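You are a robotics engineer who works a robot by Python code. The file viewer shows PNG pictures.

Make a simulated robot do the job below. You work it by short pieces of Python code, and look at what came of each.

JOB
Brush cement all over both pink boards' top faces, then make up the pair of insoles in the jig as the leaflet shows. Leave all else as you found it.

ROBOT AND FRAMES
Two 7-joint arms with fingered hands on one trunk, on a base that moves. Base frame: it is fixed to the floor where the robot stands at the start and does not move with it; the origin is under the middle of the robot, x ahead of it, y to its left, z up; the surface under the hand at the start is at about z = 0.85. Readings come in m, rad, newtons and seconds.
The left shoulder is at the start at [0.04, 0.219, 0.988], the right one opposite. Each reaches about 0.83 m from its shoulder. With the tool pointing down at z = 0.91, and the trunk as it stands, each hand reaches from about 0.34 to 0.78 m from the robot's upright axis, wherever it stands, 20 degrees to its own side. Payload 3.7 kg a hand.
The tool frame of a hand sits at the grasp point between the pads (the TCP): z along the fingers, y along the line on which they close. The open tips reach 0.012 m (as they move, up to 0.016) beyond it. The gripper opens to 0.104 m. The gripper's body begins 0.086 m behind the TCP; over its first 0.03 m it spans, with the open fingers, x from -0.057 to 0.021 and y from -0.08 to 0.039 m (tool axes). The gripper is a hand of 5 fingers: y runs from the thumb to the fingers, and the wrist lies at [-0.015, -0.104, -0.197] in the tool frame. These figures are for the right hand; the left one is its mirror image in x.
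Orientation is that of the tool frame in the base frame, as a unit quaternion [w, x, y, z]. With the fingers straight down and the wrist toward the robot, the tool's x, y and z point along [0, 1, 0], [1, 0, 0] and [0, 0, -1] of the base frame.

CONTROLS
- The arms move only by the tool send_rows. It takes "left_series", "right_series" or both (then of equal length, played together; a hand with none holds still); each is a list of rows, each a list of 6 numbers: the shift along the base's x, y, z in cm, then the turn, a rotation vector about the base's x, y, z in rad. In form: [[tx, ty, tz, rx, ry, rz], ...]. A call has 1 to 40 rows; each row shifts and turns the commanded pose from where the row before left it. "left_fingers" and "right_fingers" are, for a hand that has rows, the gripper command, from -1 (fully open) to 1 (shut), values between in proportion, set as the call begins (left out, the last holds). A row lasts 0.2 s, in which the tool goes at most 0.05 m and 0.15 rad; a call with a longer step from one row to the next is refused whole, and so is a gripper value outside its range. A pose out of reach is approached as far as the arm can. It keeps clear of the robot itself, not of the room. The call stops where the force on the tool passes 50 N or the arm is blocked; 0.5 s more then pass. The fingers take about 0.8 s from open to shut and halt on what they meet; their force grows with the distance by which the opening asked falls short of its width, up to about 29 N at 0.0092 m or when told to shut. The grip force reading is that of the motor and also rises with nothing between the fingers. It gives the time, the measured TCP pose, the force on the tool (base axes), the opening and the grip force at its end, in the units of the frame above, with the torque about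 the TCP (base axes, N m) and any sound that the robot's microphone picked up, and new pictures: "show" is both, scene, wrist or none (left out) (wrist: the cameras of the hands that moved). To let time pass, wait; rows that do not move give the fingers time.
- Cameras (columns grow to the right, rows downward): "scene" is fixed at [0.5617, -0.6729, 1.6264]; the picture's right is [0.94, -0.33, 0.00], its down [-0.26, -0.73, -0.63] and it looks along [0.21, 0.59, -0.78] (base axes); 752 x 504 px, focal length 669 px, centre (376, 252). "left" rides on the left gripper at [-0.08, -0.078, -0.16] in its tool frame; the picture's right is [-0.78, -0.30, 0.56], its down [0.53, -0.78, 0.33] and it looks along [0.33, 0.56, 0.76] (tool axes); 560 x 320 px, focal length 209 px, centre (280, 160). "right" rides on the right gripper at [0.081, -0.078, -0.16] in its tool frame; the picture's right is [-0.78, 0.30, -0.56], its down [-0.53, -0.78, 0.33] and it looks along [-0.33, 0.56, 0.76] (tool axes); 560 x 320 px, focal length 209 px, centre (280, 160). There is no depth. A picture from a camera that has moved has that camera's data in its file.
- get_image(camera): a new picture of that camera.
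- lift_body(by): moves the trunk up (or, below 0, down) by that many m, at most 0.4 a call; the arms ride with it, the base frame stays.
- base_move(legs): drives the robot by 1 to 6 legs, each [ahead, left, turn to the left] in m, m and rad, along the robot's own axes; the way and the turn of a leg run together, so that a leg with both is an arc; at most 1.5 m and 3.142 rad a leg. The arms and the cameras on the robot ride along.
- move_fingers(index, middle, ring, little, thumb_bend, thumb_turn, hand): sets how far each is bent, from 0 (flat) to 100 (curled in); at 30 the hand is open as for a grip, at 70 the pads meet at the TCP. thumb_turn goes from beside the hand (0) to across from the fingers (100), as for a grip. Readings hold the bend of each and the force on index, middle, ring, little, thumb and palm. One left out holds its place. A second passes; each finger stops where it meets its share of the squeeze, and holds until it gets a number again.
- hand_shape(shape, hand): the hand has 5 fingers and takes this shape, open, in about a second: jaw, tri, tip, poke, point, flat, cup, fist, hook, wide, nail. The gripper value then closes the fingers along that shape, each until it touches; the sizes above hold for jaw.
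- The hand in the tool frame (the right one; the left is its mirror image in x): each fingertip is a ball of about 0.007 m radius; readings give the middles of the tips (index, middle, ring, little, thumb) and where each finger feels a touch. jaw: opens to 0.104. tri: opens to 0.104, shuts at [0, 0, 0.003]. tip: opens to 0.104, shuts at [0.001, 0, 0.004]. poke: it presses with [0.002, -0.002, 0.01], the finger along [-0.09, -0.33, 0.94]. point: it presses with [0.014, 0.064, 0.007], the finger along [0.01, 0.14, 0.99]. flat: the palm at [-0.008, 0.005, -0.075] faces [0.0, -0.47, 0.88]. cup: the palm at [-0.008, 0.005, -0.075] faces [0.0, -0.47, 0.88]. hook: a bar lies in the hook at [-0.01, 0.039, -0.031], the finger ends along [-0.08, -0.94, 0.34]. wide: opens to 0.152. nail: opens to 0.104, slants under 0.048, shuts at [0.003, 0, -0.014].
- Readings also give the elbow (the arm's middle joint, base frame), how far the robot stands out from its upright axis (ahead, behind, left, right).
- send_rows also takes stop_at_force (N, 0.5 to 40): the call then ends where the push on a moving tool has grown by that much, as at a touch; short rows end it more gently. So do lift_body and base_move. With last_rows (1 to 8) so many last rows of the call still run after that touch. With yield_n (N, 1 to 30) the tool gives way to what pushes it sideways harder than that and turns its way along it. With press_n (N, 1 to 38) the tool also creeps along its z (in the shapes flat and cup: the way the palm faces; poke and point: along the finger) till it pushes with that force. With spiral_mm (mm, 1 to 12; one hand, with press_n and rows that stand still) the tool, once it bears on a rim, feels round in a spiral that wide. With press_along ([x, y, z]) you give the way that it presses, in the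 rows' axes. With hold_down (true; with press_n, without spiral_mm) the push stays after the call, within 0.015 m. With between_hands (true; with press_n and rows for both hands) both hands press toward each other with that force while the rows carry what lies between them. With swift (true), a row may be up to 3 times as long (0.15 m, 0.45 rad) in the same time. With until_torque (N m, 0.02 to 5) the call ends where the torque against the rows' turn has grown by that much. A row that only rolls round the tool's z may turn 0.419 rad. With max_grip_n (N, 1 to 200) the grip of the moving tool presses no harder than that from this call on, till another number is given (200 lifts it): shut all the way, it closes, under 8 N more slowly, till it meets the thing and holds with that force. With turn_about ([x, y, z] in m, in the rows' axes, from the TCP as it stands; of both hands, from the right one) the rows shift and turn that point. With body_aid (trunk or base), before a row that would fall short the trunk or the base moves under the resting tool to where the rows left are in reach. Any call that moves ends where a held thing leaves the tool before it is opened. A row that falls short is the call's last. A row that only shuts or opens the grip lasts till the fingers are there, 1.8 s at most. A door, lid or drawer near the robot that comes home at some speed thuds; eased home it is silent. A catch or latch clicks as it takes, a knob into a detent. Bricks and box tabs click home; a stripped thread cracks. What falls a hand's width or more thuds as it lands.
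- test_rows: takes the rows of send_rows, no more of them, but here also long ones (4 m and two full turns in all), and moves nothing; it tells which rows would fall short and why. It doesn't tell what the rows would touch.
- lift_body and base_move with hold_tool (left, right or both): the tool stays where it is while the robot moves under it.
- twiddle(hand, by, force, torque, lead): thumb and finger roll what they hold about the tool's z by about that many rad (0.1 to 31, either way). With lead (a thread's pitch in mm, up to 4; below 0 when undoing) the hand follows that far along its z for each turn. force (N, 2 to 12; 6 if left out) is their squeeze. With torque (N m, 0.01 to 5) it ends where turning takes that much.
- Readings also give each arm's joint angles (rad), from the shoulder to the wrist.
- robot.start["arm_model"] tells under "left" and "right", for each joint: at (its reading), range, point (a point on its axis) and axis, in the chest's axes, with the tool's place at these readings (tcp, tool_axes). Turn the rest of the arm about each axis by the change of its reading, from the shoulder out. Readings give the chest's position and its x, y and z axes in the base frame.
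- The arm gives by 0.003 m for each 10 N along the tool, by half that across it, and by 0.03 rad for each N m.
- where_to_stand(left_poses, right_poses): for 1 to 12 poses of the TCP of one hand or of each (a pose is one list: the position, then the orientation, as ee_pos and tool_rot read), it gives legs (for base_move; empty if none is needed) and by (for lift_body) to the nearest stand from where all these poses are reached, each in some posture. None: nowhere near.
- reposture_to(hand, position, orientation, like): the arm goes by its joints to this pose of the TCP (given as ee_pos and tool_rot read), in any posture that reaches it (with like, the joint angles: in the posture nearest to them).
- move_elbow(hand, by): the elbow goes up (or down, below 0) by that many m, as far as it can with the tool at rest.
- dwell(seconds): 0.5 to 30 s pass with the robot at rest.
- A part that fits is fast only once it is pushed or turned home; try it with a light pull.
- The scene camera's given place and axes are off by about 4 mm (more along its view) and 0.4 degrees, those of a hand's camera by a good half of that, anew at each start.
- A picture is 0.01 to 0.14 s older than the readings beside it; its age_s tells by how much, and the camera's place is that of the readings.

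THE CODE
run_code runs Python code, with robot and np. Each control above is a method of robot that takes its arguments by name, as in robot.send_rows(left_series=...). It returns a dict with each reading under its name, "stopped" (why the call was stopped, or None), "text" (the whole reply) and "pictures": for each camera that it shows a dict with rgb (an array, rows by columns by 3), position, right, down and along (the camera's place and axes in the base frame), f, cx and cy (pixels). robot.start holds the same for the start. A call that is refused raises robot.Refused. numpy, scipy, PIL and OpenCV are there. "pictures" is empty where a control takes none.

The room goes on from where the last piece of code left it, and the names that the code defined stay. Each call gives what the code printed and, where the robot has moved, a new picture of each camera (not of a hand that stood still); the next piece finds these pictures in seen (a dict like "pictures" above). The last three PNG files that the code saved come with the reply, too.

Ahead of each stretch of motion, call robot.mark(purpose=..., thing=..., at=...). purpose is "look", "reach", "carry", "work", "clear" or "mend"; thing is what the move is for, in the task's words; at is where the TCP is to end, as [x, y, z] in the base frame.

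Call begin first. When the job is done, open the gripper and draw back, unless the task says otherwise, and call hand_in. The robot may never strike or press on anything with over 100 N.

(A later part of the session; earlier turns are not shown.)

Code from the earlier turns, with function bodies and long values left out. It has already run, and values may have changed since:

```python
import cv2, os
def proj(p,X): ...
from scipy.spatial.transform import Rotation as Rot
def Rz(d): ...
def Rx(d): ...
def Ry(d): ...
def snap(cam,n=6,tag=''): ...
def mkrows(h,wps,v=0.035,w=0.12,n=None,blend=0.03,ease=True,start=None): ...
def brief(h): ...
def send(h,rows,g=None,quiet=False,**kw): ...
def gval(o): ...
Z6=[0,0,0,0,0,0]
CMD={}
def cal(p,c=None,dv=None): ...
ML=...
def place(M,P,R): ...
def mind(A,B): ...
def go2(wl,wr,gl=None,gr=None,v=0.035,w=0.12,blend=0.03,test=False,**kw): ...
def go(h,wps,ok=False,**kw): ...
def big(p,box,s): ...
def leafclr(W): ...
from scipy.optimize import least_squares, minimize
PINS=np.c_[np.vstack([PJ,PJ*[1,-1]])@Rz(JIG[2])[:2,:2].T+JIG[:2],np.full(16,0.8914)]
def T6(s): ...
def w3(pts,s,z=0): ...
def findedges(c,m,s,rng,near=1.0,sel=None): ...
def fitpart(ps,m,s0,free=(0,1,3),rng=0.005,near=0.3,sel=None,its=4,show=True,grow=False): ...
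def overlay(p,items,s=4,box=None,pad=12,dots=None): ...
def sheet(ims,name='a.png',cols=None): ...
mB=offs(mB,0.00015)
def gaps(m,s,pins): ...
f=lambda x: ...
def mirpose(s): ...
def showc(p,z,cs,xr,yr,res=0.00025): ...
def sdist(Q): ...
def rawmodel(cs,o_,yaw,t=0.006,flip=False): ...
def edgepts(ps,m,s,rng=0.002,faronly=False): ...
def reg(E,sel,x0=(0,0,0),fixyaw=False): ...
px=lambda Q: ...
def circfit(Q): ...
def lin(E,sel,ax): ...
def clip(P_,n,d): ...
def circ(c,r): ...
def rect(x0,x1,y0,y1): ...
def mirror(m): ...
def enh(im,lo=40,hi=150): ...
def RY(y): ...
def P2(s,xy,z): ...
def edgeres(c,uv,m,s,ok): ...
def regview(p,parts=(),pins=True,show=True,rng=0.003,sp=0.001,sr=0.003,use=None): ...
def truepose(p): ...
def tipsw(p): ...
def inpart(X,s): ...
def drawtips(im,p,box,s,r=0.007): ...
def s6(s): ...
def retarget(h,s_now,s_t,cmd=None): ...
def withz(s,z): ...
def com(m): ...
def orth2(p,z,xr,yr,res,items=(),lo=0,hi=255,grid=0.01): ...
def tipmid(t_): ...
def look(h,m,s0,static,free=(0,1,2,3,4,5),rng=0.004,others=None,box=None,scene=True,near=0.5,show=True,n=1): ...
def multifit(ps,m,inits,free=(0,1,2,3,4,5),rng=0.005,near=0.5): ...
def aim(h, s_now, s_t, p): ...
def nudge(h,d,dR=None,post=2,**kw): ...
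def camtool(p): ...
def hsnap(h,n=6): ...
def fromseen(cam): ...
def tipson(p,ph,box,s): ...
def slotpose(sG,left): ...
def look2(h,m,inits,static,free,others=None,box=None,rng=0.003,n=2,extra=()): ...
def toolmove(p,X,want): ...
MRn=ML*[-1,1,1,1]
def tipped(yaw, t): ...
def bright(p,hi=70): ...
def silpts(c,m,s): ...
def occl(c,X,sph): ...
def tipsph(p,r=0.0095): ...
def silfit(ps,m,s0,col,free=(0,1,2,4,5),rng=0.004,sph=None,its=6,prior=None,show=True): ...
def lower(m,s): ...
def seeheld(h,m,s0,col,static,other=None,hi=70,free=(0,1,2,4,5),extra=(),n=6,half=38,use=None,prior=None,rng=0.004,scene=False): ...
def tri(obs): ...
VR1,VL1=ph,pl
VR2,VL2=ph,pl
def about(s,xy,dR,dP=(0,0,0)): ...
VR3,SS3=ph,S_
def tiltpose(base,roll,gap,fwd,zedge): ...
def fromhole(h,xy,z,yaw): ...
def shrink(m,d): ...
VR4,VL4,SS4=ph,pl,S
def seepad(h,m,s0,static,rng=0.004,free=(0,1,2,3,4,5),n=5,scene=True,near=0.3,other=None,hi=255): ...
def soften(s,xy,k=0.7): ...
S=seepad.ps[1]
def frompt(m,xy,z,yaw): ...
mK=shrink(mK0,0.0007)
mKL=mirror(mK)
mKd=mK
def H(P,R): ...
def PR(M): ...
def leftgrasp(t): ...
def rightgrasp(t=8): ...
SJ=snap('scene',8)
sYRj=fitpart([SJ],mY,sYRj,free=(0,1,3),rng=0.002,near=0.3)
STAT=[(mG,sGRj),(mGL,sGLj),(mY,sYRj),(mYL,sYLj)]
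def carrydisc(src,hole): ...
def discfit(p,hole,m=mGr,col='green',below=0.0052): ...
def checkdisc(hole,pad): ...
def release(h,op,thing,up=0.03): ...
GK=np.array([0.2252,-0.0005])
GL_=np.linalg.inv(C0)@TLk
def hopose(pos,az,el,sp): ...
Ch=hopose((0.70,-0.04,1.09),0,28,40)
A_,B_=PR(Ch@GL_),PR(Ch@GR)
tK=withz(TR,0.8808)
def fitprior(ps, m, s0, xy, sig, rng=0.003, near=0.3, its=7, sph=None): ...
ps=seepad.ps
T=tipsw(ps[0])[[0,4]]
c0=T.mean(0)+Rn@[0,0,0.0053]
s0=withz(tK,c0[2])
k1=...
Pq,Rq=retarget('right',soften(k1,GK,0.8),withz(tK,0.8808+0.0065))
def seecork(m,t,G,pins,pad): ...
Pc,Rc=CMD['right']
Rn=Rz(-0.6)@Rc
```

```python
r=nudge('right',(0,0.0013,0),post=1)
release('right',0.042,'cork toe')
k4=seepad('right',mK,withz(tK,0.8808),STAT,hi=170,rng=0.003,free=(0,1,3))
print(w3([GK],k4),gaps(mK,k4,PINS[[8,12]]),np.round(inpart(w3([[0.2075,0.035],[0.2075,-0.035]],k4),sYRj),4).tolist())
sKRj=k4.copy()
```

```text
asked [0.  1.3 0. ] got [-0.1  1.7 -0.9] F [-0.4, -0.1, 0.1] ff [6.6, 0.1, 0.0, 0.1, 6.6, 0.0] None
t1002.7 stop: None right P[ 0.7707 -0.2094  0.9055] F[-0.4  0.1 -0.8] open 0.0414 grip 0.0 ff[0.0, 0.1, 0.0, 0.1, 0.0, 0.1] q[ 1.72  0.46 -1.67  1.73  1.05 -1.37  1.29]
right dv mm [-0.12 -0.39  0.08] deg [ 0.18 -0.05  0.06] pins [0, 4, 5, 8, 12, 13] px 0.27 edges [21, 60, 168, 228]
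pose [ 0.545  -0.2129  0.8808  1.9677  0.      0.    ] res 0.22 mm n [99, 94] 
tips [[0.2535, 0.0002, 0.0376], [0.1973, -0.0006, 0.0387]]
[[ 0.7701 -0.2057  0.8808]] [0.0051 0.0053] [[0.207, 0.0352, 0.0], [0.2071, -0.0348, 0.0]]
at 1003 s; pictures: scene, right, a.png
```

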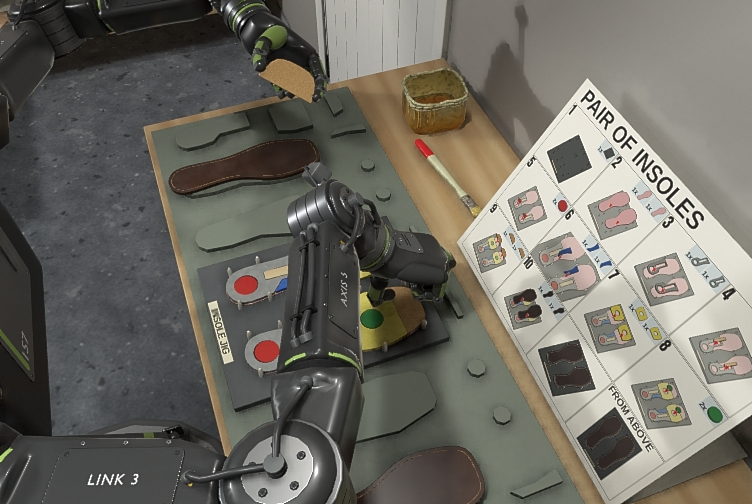

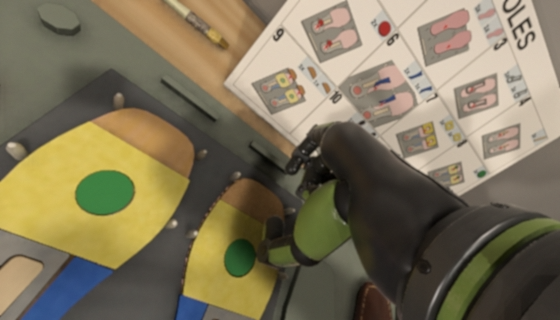

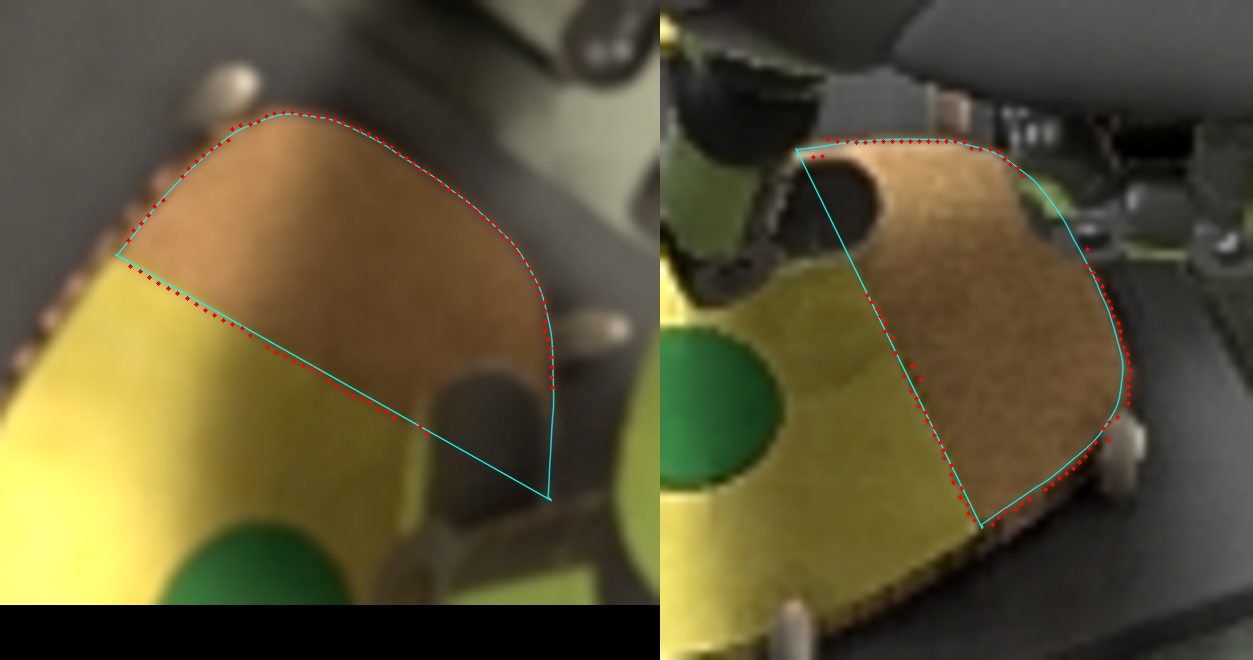

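```python
def M2s(M): y,p,r_=Rot.from_matrix(M[:3,:3]).as_euler('ZYX',degrees=True); return np.r_[M[:3,3],y,p,r_]
def s2M(s): return H(*T6(s6(s)))
GKL=GK*[1,-1]
S_=snap('scene',6); pl=hsnap('left',6)
Cnow=H(*truepose(pl))@np.linalg.inv(GL_)
kk=fitprior([S_],mKL,M2s(Cnow),GKL,[0.002,0.002,0.002,3,8,3],rng=0.005)
print(np.round(np.linalg.inv(Cnow)@s2M(kk),3),w3([GKL],M2s(Cnow)))
Pl,Rl=CMD['left']; Pr,Rr=CMD['right']
n=Ch[:3,2]
wl=[A_]; wr=[(Pr+[-0.01,-0.01,0.05],Rr),(B_[0]+0.07*n+[0,0,-0.02],None),(B_[0]+0.035*n,B_[1])]
wr=[(Pr+[-0.01,-0.01,0.05],Rr),(B_[0]+0.07*n,B_[1])]
# clearance between the hands along the way
nrow=max(len(mkrows('left',wl,start=CMD['left'])),len(mkrows('right',wr,start=CMD['right'])))
ra=mkrows('left',wl,n=nrow,start=CMD['left']); rb=mkrows('right',wr,n=nrow,start=CMD['right']); a_=[Pl.copy(),Rl]; b2_=[Pr.copy(),Rr]; cl=[]
for x,y in zip(ra,rb):
    a_=[a_[0]+np.array(x[:3])/100,Rot.from_rotvec(x[3:]).as_matrix()@a_[1]]; b2_=[b2_[0]+np.array(y[:3])/100,Rot.from_rotvec(y[3:]).as_matrix()@b2_[1]]
    W=place(MRn,*b2_); cl.append((mind(place(ML,*a_),W),(W[:,2]-W[:,3]).min(),leafclr(W)))
print(np.round(np.array(cl).min(0),3)); go2(wl,wr,test=True)
if np.array(cl)[:,0].min()>0.03:
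    robot.mark(purpose='mend',thing='left cork toe',at=list(B_[0]))
    go2(wl,wr,gr=gval(0.046))
    go('right',[(B_[0]+0.035*n,B_[1])],v=0.012,post=1)
```

```text
pose [  0.5541  -0.0371   0.9378  31.128  -42.3548  47.2578] c [0.6962 0.0491 1.0898] n [125]
[[ 1.    -0.005  0.023 -0.001]
 [ 0.005  1.     0.027  0.002]
 [-0.023 -0.027  0.999  0.006]
 [ 0.     0.     0.     1.   ]] [[0.699  0.0489 1.0886]]
[0.072 0.926 0.118]
every row is in reach
left fingertips at the last pose, as now bent (base frame): [[0.724, -0.053, 1.059], [0.703, 0.018, 1.067], [0.693, 0.027, 1.055], [0.688, 0.032, 1.045], [0.659, -0.027, 1.106]]
right fingertips at the last pose, as now bent (base frame): [[0.72, -0.094, 1.143], [0.704, -0.139, 1.134], [0.713, -0.154, 1.129], [0.72, -0.164, 1.126], [0.684, -0.116, 1.105]]
t1006.0 stop: None
left P[ 0.6944 -0.0363  1.082 ] F[-0.1 -0.7  0.9] open 0.0670 grip 5.0 ff[4.5, 0.0, 0.0, 0.1, 4.4, 0.0] q[ 1.31  1.08 -1.14  1.8   2.47 -0.78  1.16]
right P[ 0.705  -0.0944  1.1165] F[-0.2 -0.3 -0.4] open 0.0463 grip 0.0 ff[0.0, 0.0, 0.0, 0.0, 0.0, 0.0] q[ 1.52  0.74 -1.27  1.97  1.07 -0.32  1.06]
t1007.3 stop: None right P[ 0.7049 -0.0633  1.0995] F[-0.1 -0.1  0.6] open 0.0463 grip 0.1 ff[0.0, 0.0, 0.1, 0.1, 0.1, 0.1] q[ 1.42  0.64 -1.21  1.95  0.9  -0.39  1.14]
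at 1007 s; pictures: scene, right, left
```

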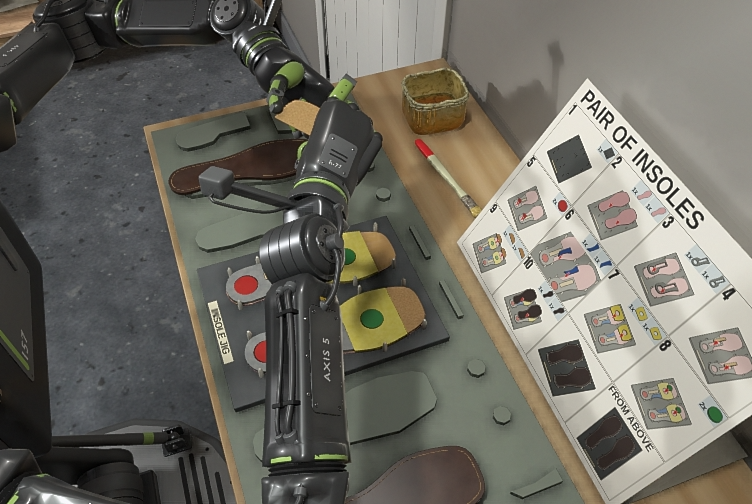

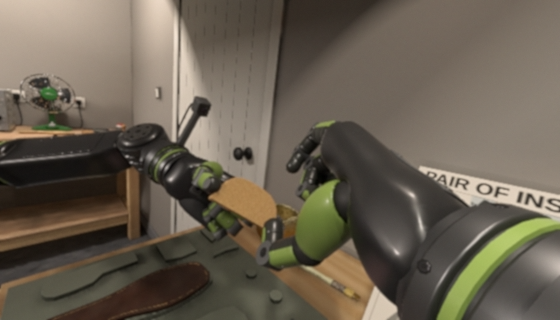

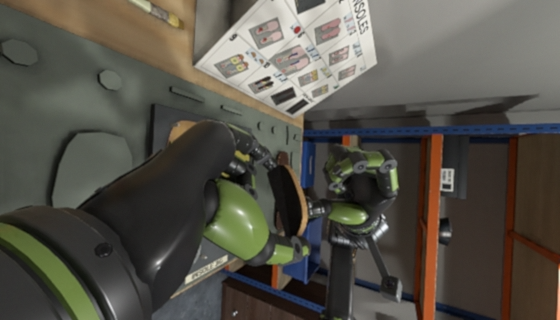

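```python
FL=H([0,0,-0.005],Rx(180))
def fitcork(views,C0_,sig,rng=0.004,its=7):
    # views: (p,dark?,occluders); small pose changes about the toe's middle
    O=H([0.225,0,0],np.eye(3)); Oi=np.linalg.inv(O); x=np.zeros(6)
    mk=lambda x: C0_@O@H(x[:3],Rot.from_rotvec(x[3:]*10).as_matrix())@Oi
    for it in range(its):
        E=[]
        for p,dark,sph in views:
            c=cal(p); m=mKd if dark else mKL; s=M2s(mk(x)@FL if dark else mk(x))
            sel=None if sph is None else ~occl(c,w3(m['p'],s),sph)
            X,N,w,ok,d=findedges(c,m,s,rng if it<its-2 else 0.002,0.8 if dark else 0.3,sel); E.append((c,proj(c,X[ok]),ok,w[ok],dark,m))
        def f(x):
            r=np.concatenate([w*edgeres(c,uv,m,M2s(mk(x)@FL if dark else mk(x)),ok) for c,uv,ok,w,dark,m in E]); r=np.sign(r)*0.0006*np.sqrt(np.log1p((r/0.0006)**2))
            return np.r_[r,x*[1,1,1,573,573,573]/np.array(sig)*0.0012]
        x=least_squares(f,x,x_scale=0.001).x
    C=mk(x); print('d mm',np.round(x[:3]*1000,1),'deg',np.round(x[3:]*573,1),'n',[int(e[2].sum()) for e in E])
    sheet([overlay(p,[(e[5],M2s(C@FL if dark else C))],560,pad=16,dots=e[1]) for (p,dark,_),e in zip(views,E)],cols=3)
    return C
ph=hsnap('right',6); pl=hsnap('left',6); S_=snap('scene',6)
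Cnow=H(*truepose(pl))@np.linalg.inv(GL_)
sphL=np.c_[tipsw(pl)[[0,4]],[0.01,0.01]]; sphR=np.vstack([tipsph(ph),sphL])
for vs in ([(ph,0,sphR)],[(bright(pl,130),1,sphL)],[(ph,0,sphR),(bright(pl,130),1,sphL),(S_,0,sphR)]):
    Cf=fitcork(vs,Cnow,[0.003,0.003,0.003,3,6,3])
    print(np.round(inpart(tipsw(ph)[[0,4]],M2s(Cf)),4).tolist(),np.round(inpart(tipsw(pl)[[0,4]],M2s(Cf)),4).tolist())
```

```text
d mm [-1.   1.9 -0.5] deg [-3.4  0.2  1.1] n [91]
[[0.259, -0.0088, 0.0392], [0.1987, -0.0078, 0.0396]] [[0.215, -0.0407, -0.0056], [0.2171, 0.043, -0.0014]]
d mm [-3.   2.4 -0.9] deg [-0.9  0.5  0.3] n [55]
[[0.2609, -0.0072, 0.0401], [0.2006, -0.007, 0.0402]] [[0.2176, -0.0416, -0.0035], [0.2186, 0.0423, -0.0029]]
d mm [-2.7  2.5  1.1] deg [-0.7 -9.5  0.6] n [98, 67, 60]
[[0.2666, -0.0072, 0.0314], [0.2072, -0.0068, 0.0419]] [[0.2163, -0.0416, -0.0039], [0.2176, 0.0423, -0.0038]]
at 1007 s; pictures: a.png
```

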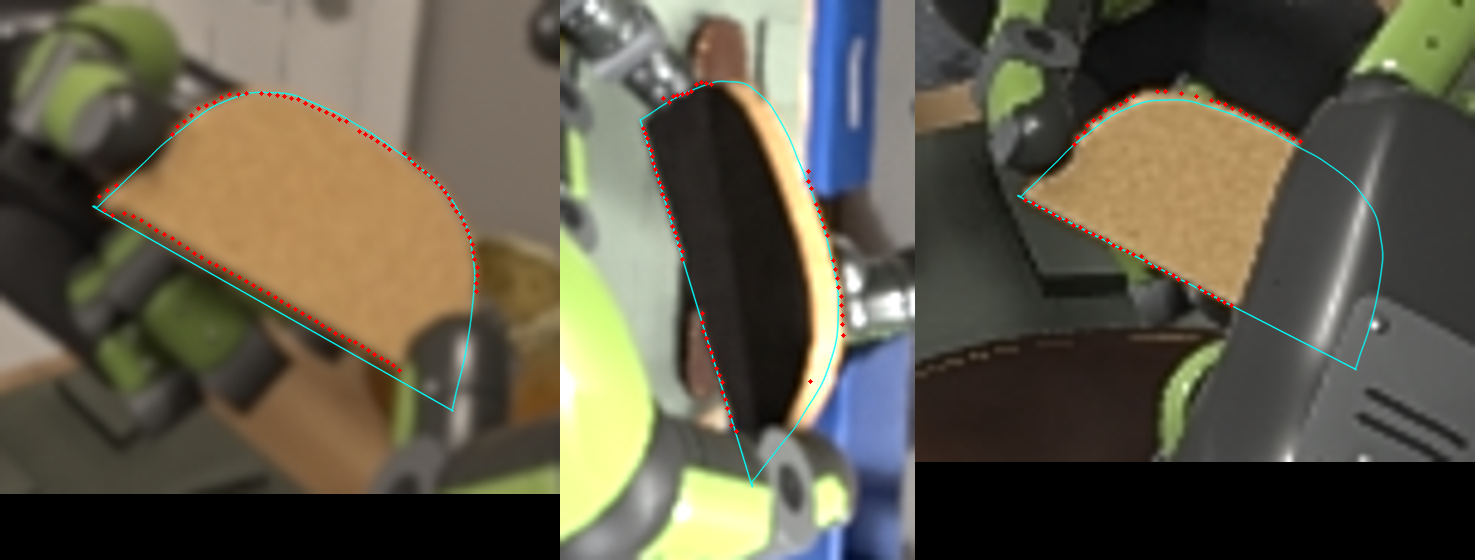

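```python
Rc_=Cnow[:3,:3]; Pr,Rr=CMD['right']; d=Rc_@[-0.0042,0.009,-0.022]
r=go('right',[(Pr+Rc_@[-0.0042,0.009,-0.012],Rr),(Pr+d,Rr)],v=0.005,post=1,blend=0.006,stop_at_force=3)
def hocheck():
    ph=hsnap('right',6); pl=hsnap('left',6); S_=snap('scene',6)
    Cnow=H(*truepose(pl))@np.linalg.inv(GL_)@H([-0.002,0.002,-0.0007],np.eye(3))
    sphL=np.c_[tipsw(pl)[[0,4]],[0.01,0.01]]; sphR=np.vstack([tipsph(ph),sphL])
    for vs in ([(bright(pl,130),1,sphL)],[(ph,0,sphR)],[(ph,0,sphR),(S_,0,sphR)]):
        Cf=fitcork(vs,Cnow,[0.002,0.002,0.002,3,4,3],rng=0.003)
        print(np.round(inpart(tipsw(ph)[[0,4]],M2s(Cf)),4).tolist(),np.round(inpart(tipsw(pl)[[0,4]],M2s(Cf)),4).tolist())
    b3=(245,130,365,270); im=big(bright(pl,150),b3,5); c=cal(pl)
    for X in tipsw(ph)[[0,4]]:
        u_=proj(c,X); cv2.circle(im,tuple(np.round((u_-b3[:2])*5).astype(int)),int(5*0.007*209/((X-c['position'])@c['along'])),(255,0,0),1)
    sheet([im,drawtips(big(ph,(215,125,355,265),5),ph,(215,125,355,265),5)],name='b.png'); return Cf,ph,pl
Cf,ph,pl=hocheck()
```

```text
t1009.1 stop: None right P[ 0.6967 -0.042   1.0909] F[-0.5  0.1  0.3] open 0.0463 grip 0.1 ff[0.0, 0.0, 0.0, 0.1, 0.1, 0.1] q[ 1.35  0.57 -1.16  1.97  0.79 -0.46  1.19]
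d mm [-0.8  0.6 -0.3] deg [-0.6  0.5  0.6] n [46]
[[0.2546, 0.0032, 0.0194], [0.1942, 0.0037, 0.0195]] [[0.2172, -0.0418, -0.0031], [0.2185, 0.0421, -0.003]]
d mm [-0.6 -0.4 -0.1] deg [-1.3 -1.9  0.6] n [75]
[[0.2552, 0.0039, 0.0181], [0.1949, 0.0044, 0.0207]] [[0.2168, -0.0408, -0.0035], [0.2183, 0.0431, -0.0023]]
d mm [-0.8 -0.3  0.3] deg [-1.1 -1.7  0.5] n [74, 4]
[[0.2553, 0.0039, 0.0177], [0.1951, 0.0044, 0.0202]] [[0.2171, -0.0409, -0.0038], [0.2184, 0.043, -0.003]]
at 1009 s; pictures: scene, right, a.png, b.png
```

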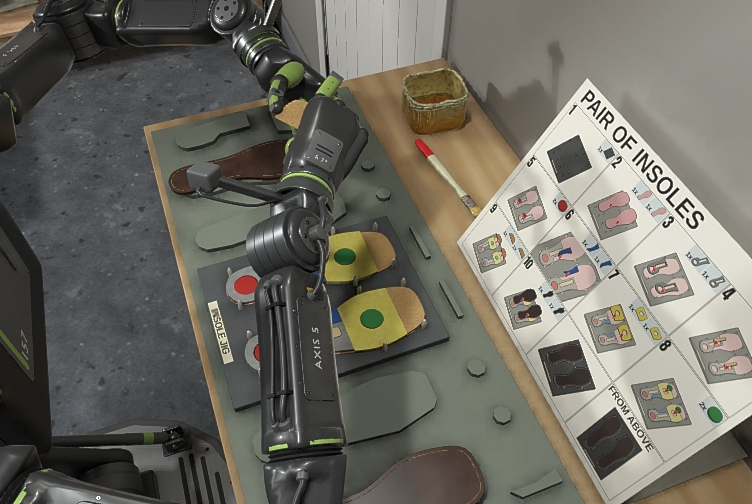

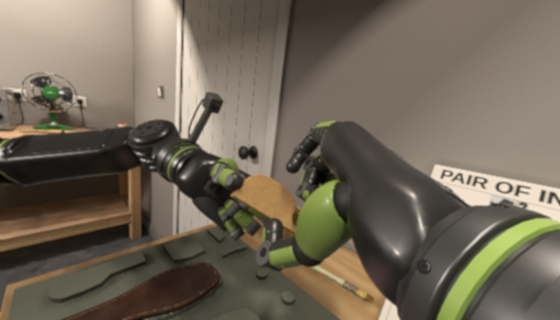

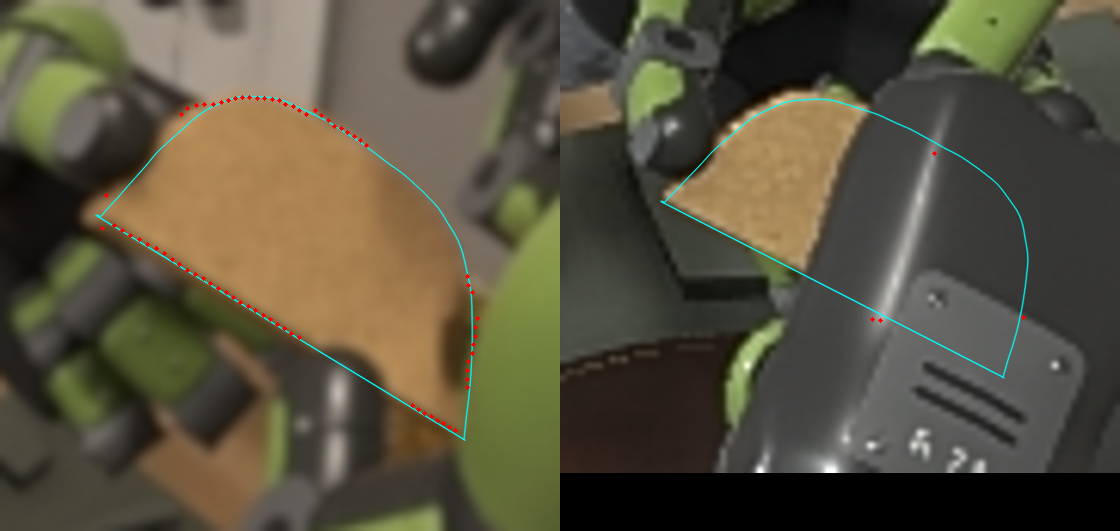

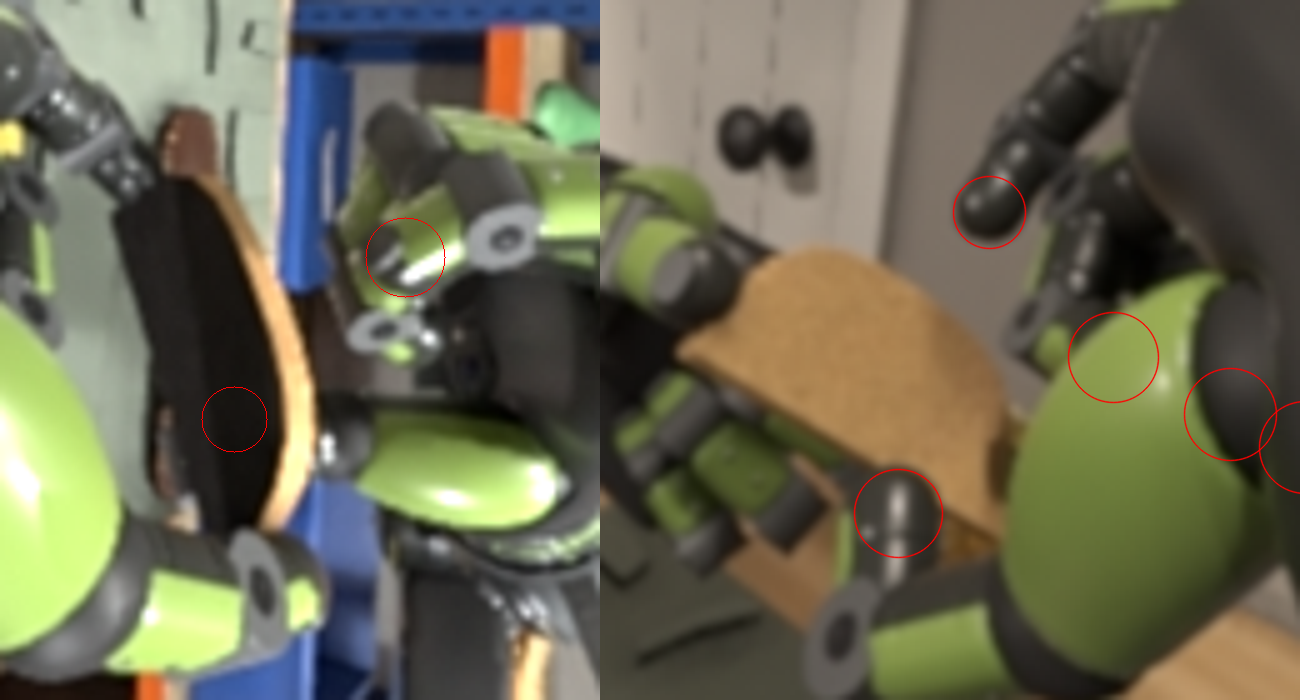

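```python
Pr,Rr=CMD['right']; d=Rc_@[0.0004,-0.002,-0.0153]
r=go('right',[(Pr+Rc_@[0.0004,-0.002,-0.006],Rr),(Pr+d,Rr)],g=gval(0.041),v=0.004,post=1,blend=0.004,stop_at_force=2.5)
print(brief('left'))
Cf,ph,pl=hocheck()
```

```text
t1010.7 stop: None right P[ 0.6976 -0.0277  1.0827] F[ 0.1 -0.3 -0.9] open 0.0406 grip 0.1 ff[0.1, 0.0, 0.0, 0.0, 0.0, 0.0] q[ 1.32  0.52 -1.16  1.95  0.74 -0.47  1.19]
left P[ 0.6945 -0.0359  1.0821] F[ 0.  -0.5 -0.2] open 0.0670 grip 5.4 ff[4.5, 0.0, 0.1, 0.0, 4.4, 0.1] q[ 1.31  1.08 -1.14  1.8   2.47 -0.78  1.16]
d mm [-0.6  0.6 -0.2] deg [-0.5 -0.3  0.6] n [51]
[[0.2513, 0.0017, 0.0015], [0.1966, 0.0024, 0.0031]] [[0.2169, -0.0418, -0.003], [0.2184, 0.0421, -0.0031]]
d mm [-1.3 -0.1 -0.6] deg [-0.  -0.7  0.3] n [56]
[[0.252, 0.0026, 0.0017], [0.1973, 0.003, 0.0037]] [[0.2178, -0.0411, -0.0023], [0.2188, 0.0428, -0.003]]
d mm [-2.  -0.1  0.2] deg [-1.1 -1.1 -1.7] n [59, 17]
[[0.2526, 0.0035, 0.0008], [0.1979, 0.002, 0.0032]] [[0.22, -0.0413, -0.0038], [0.2181, 0.0426, -0.0029]]
at 1011 s; pictures: scene, right, a.png, b.png
```

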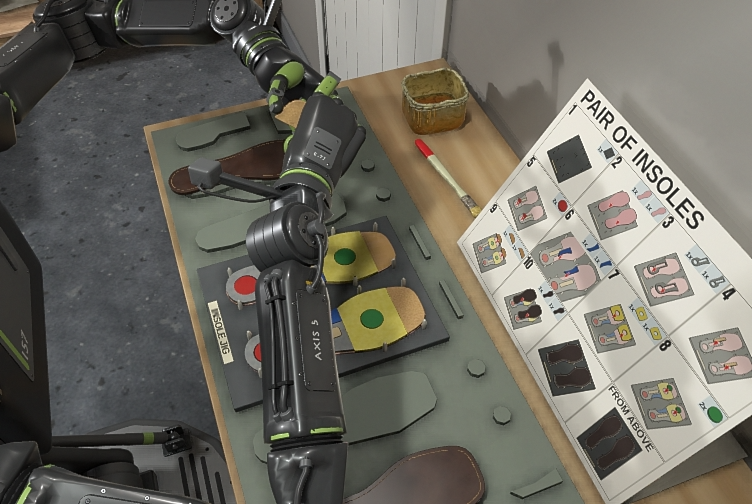

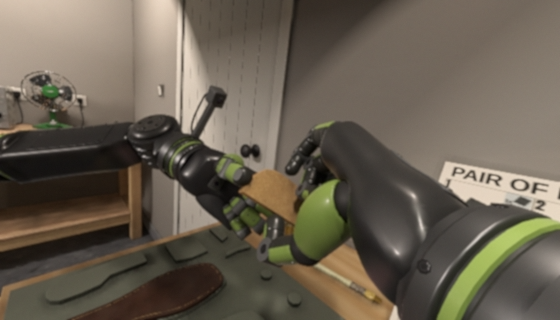

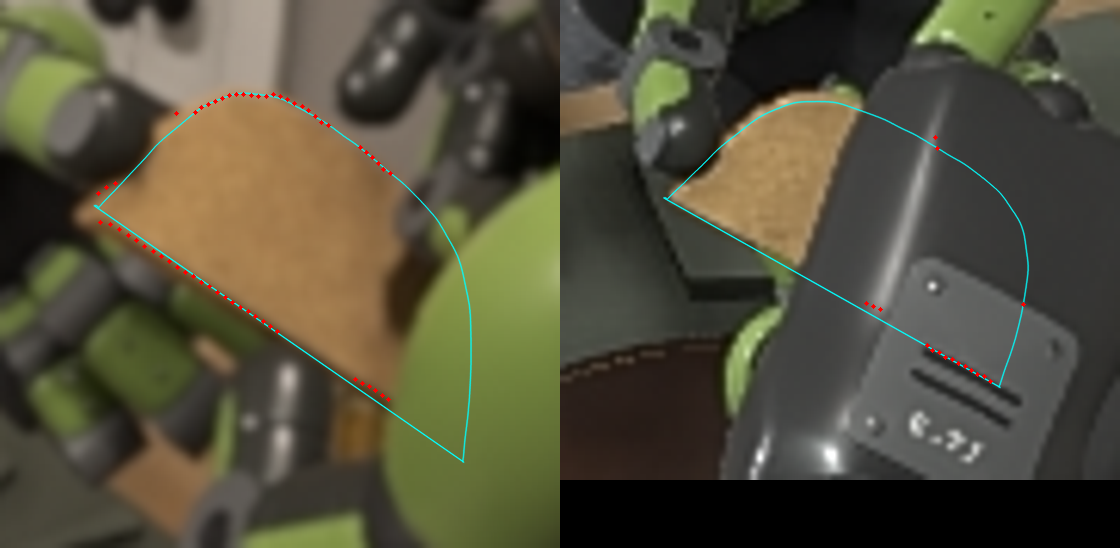

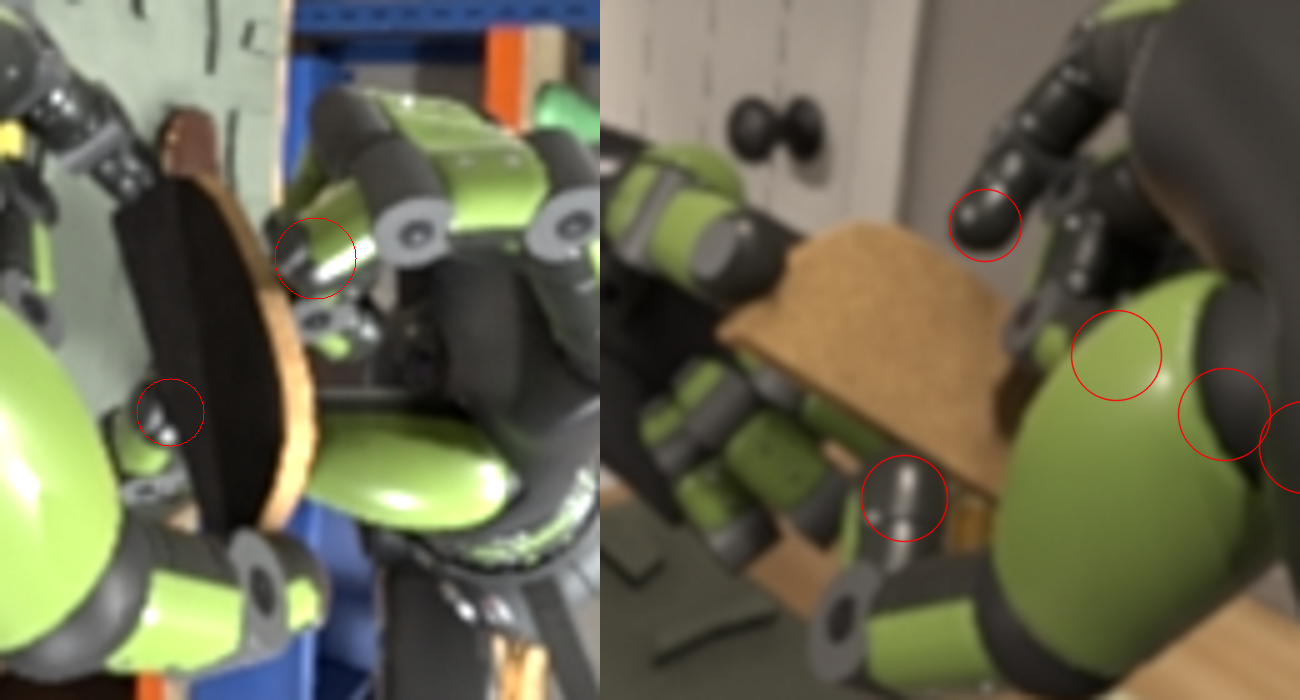

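```python
Pr,Rr=CMD['right']; d=Rc_@[0.0005,-0.0005,0.0008]
r=send('right',[list(d*100)+[0,0,0],Z6,Z6,Z6],1.0,max_grip_n=5); CMD['right']=(Pr+d,Rr)
print(brief('left'))
Cf,ph,pl=hocheck()
```

```text
t1012.0 stop: None right P[ 0.6982 -0.0292  1.0834] F[-0.1 -0.5  0.3] open 0.0297 grip 5.2 ff[4.8, 0.0, 0.1, 0.1, 5.1, 0.0] q[ 1.33  0.52 -1.16  1.95  0.74 -0.47  1.19]
left P[ 0.6938 -0.0355  1.082 ] F[ 0.7  0.9 -0.9] open 0.0669 grip 5.1 ff[4.7, 0.1, 0.1, 0.1, 4.6, 0.0] q[ 1.31  1.08 -1.14  1.8   2.48 -0.78  1.16]
d mm [-1.1  0.3 -0.8] deg [-0.7  0.4  0.3] n [78]
[[0.247, 0.0018, 0.0079], [0.2026, 0.0036, 0.0072]] [[0.2177, -0.0415, -0.0027], [0.2189, 0.0416, -0.0021]]
d mm [-0.1 -0.8  0.9] deg [-1.3 -1.7  0.1] n [55]
[[0.2462, 0.0029, 0.0055], [0.2017, 0.0045, 0.0065]] [[0.2166, -0.0404, -0.0045], [0.2176, 0.0427, -0.003]]
d mm [-1.2 -0.4  2.3] deg [-2.4 -2.  -1.9] n [53, 14]
[[0.2472, 0.0033, 0.004], [0.2027, 0.0033, 0.0053]] [[0.2191, -0.0408, -0.0067], [0.2171, 0.0422, -0.0036]]
at 1012 s; pictures: scene, right, a.png, b.png
```

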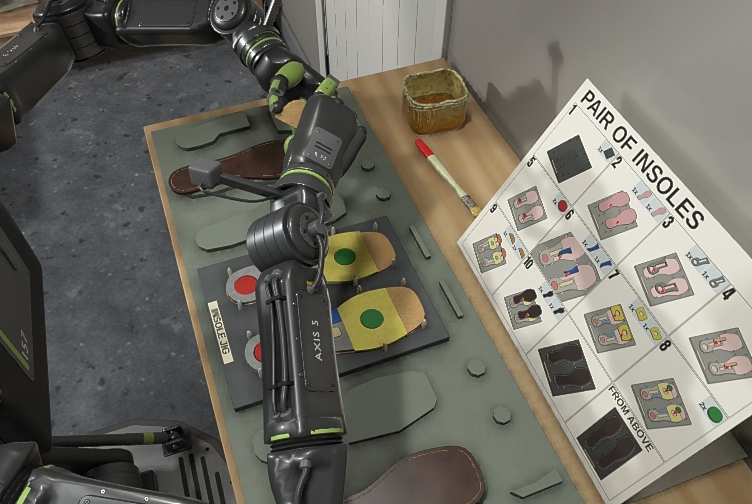

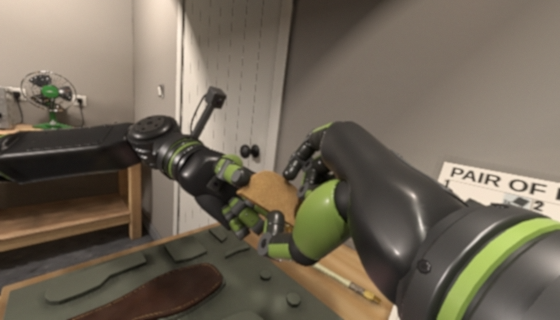

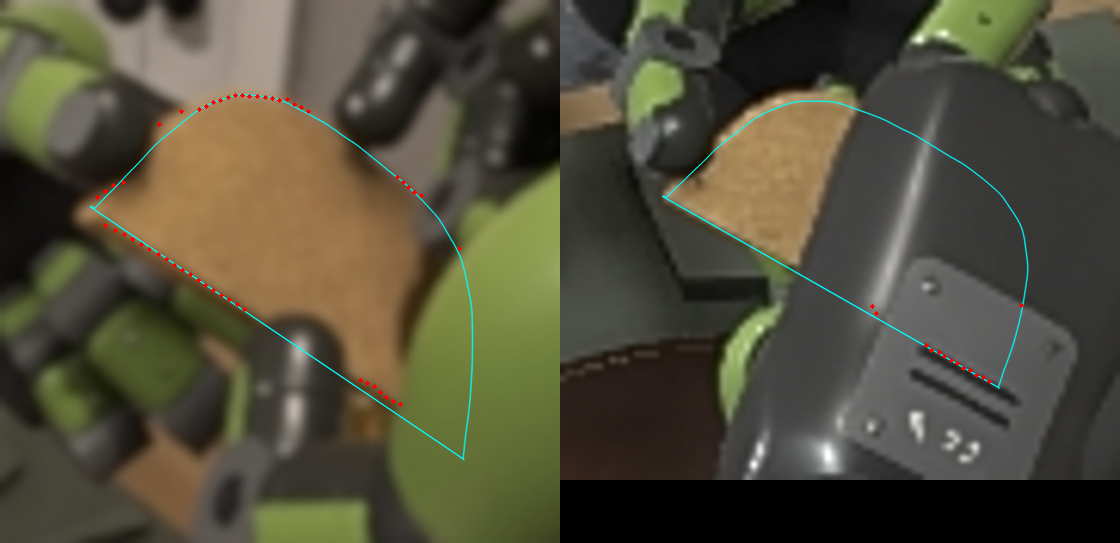

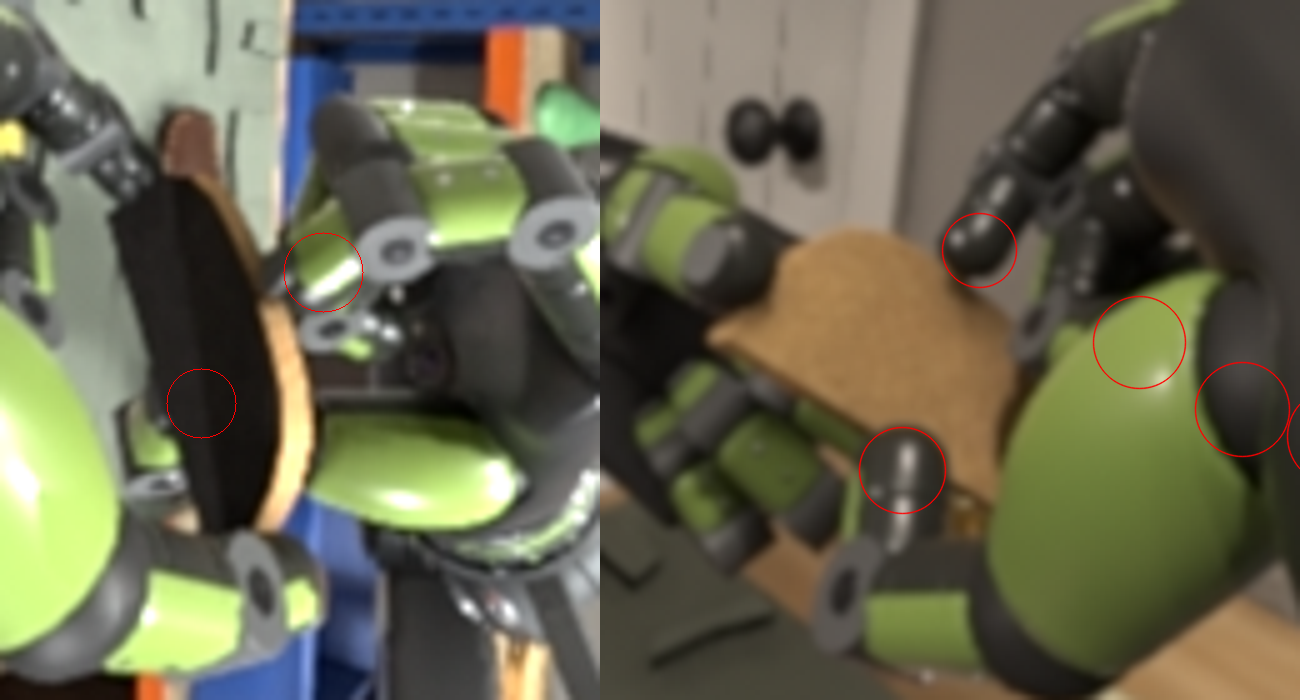

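```python
Pl,Rl=CMD['left']
robot.mark(purpose='clear',thing='left cork toe',at=list(Pl-0.04*Ch[:3,2]))
dd=-Cf[:3,2]
rows=[Z6,Z6]+[list(dd*k)+[0,0,0] for k in (0.3,0.8,1.4,1.5)]
r=send('left',rows,gval(0.088),max_grip_n=200); CMD['left']=(Pl+dd*0.04,Rl)
print(brief('right'))
ph=hsnap('right',6); pl=hsnap('left',6); S_=snap('scene',6)
sphR=tipsph(ph)
Cf2=fitcork([(ph,0,sphR)],Cf,[0.002,0.002,0.002,3,4,3],rng=0.003)
print(np.round(inpart(tipsw(ph)[[0,4]],M2s(Cf2)),4).tolist())
sheet([overlay(ph,[(mKL,M2s(Cf2))],600,pad=25),overlay(bright(pl,150),[(mKd,M2s(Cf2@FL))],600,pad=25)])
```

```text
t1014.4 stop: None left P[ 0.6973 -0.0007  1.0621] F[-0.4 -1.  -0.2] open 0.0864 grip 0.1 ff[0.0, 0.0, 0.0, 0.0, 0.1, 0.1] q[ 1.22  1.13 -1.09  1.74  2.54 -0.86  1.03]
right P[ 0.6987 -0.0297  1.0831] F[-0.3  0.2  0.4] open 0.0289 grip 4.8 ff[5.6, 0.0, 0.0, 0.1, 5.4, 0.0] q[ 1.33  0.52 -1.16  1.95  0.75 -0.46  1.19]
d mm [-0.   0.1 -0.1] deg [-2.4  0.2  2.5] n [56]
[[0.2476, 0.0026, 0.003], [0.2027, 0.0032, 0.0057]]
at 1014 s; pictures: scene, left, a.png
```

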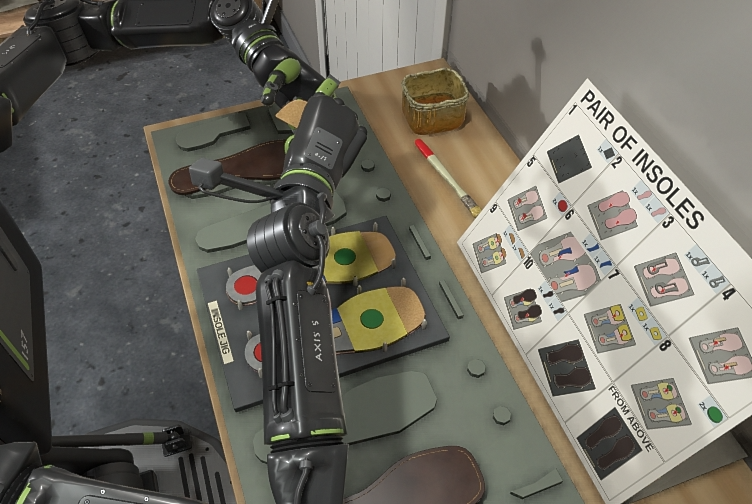

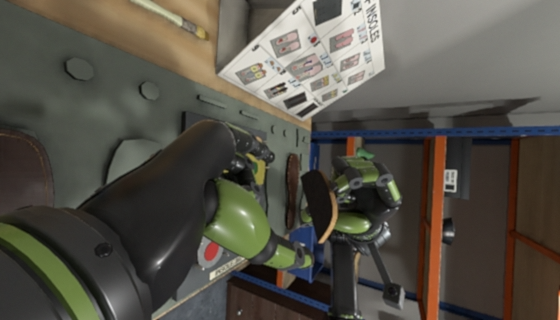

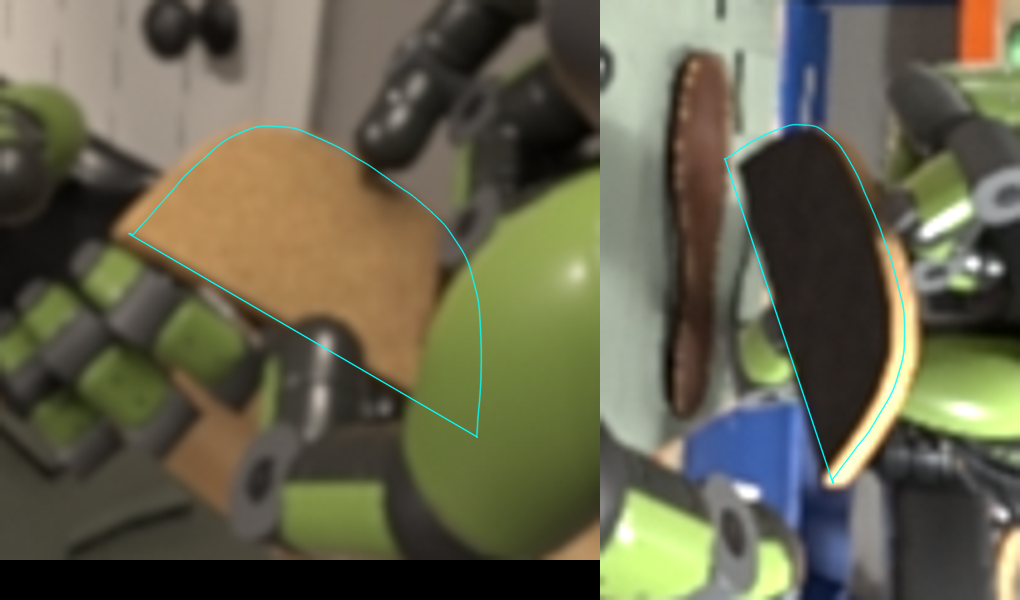

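```python
KLh=(M2s(Cf2),CMD['right'])
mC=dict(mB); mC['col']=None; mC['ct']=0.06; mC['t']=0.005; mCL=mirror(mC)
print(com(mC))
pl_=mB['polys'][0]
for xb in np.arange(0.08,0.2,0.01):
    s_=pl_[np.abs(pl_[:,0]-xb)<0.0015]; print('%.3f %.4f %.4f'%(xb,s_[:,1].min(),s_[:,1].max()))
sCL=multifit([SJ],mCL,[np.r_[0.501+dx,0.135+dy,0.8725,yw,0,0] for dx in (-0.003,0.003) for dy in (-0.006,0,0.006) for yw in (-3,0,3)],free=(0,1,3),rng=0.006,near=0.2)
sCL=fitpart([SJ,VL1,VL2,VL4],mCL,sCL,free=(0,1,2,3),near=0.2,grow=True,rng=0.003,its=6)
sCR=multifit([VR1,VR4,VR3],mC,[np.r_[0.527+dx,-0.445+dy,0.8725,yw,0,0] for dx in (-0.003,0.003) for dy in (-0.006,0,0.006) for yw in (-1,2,5)],free=(0,1,3),rng=0.006,near=0.2)
sCR=fitpart([VR1,VR4,VR3,S],mC,sCR,free=(0,1,2,3),near=0.2,grow=True,rng=0.003,its=6)
sheet([overlay(bright(SJ,150),[(mCL,sCL)],1200),big(bright(SJ,130),(158,127,330,207),7),overlay(bright(VL1,170),[(mCL,sCL)],900)],cols=1)
```

```text
(array([ 0.1319, -0.0027]), 158.91236102522956)
0.080 -0.0312 0.0222
0.090 -0.0315 0.0215
0.100 -0.0324 0.0217
0.110 -0.0347 0.0231
0.120 -0.0368 0.0259
0.130 -0.0398 0.0298
0.140 -0.0424 0.0338
0.150 -0.0446 0.0375
0.160 -0.0460 0.0403
0.170 -0.0464 0.0417
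0.180 -0.0463 0.0418
0.190 -0.0449 0.0415
score 231 [ 0.498   0.1388  0.8725 -0.2189  0.      0.    ]
pose [ 0.4982  0.1383  0.8733 -0.3427  0.      0.    ] res 0.12 mm n [286, 139, 130, 86] grow -0.29
score 254 [ 0.5257 -0.4412  0.8725  1.2293  0.      0.    ]
pose [ 0.5254 -0.4442  0.8743  1.6675  0.      0.    ] res 0.12 mm n [146, 102, 133, 42] grow -0.58
at 1014 s; pictures: a.png
```

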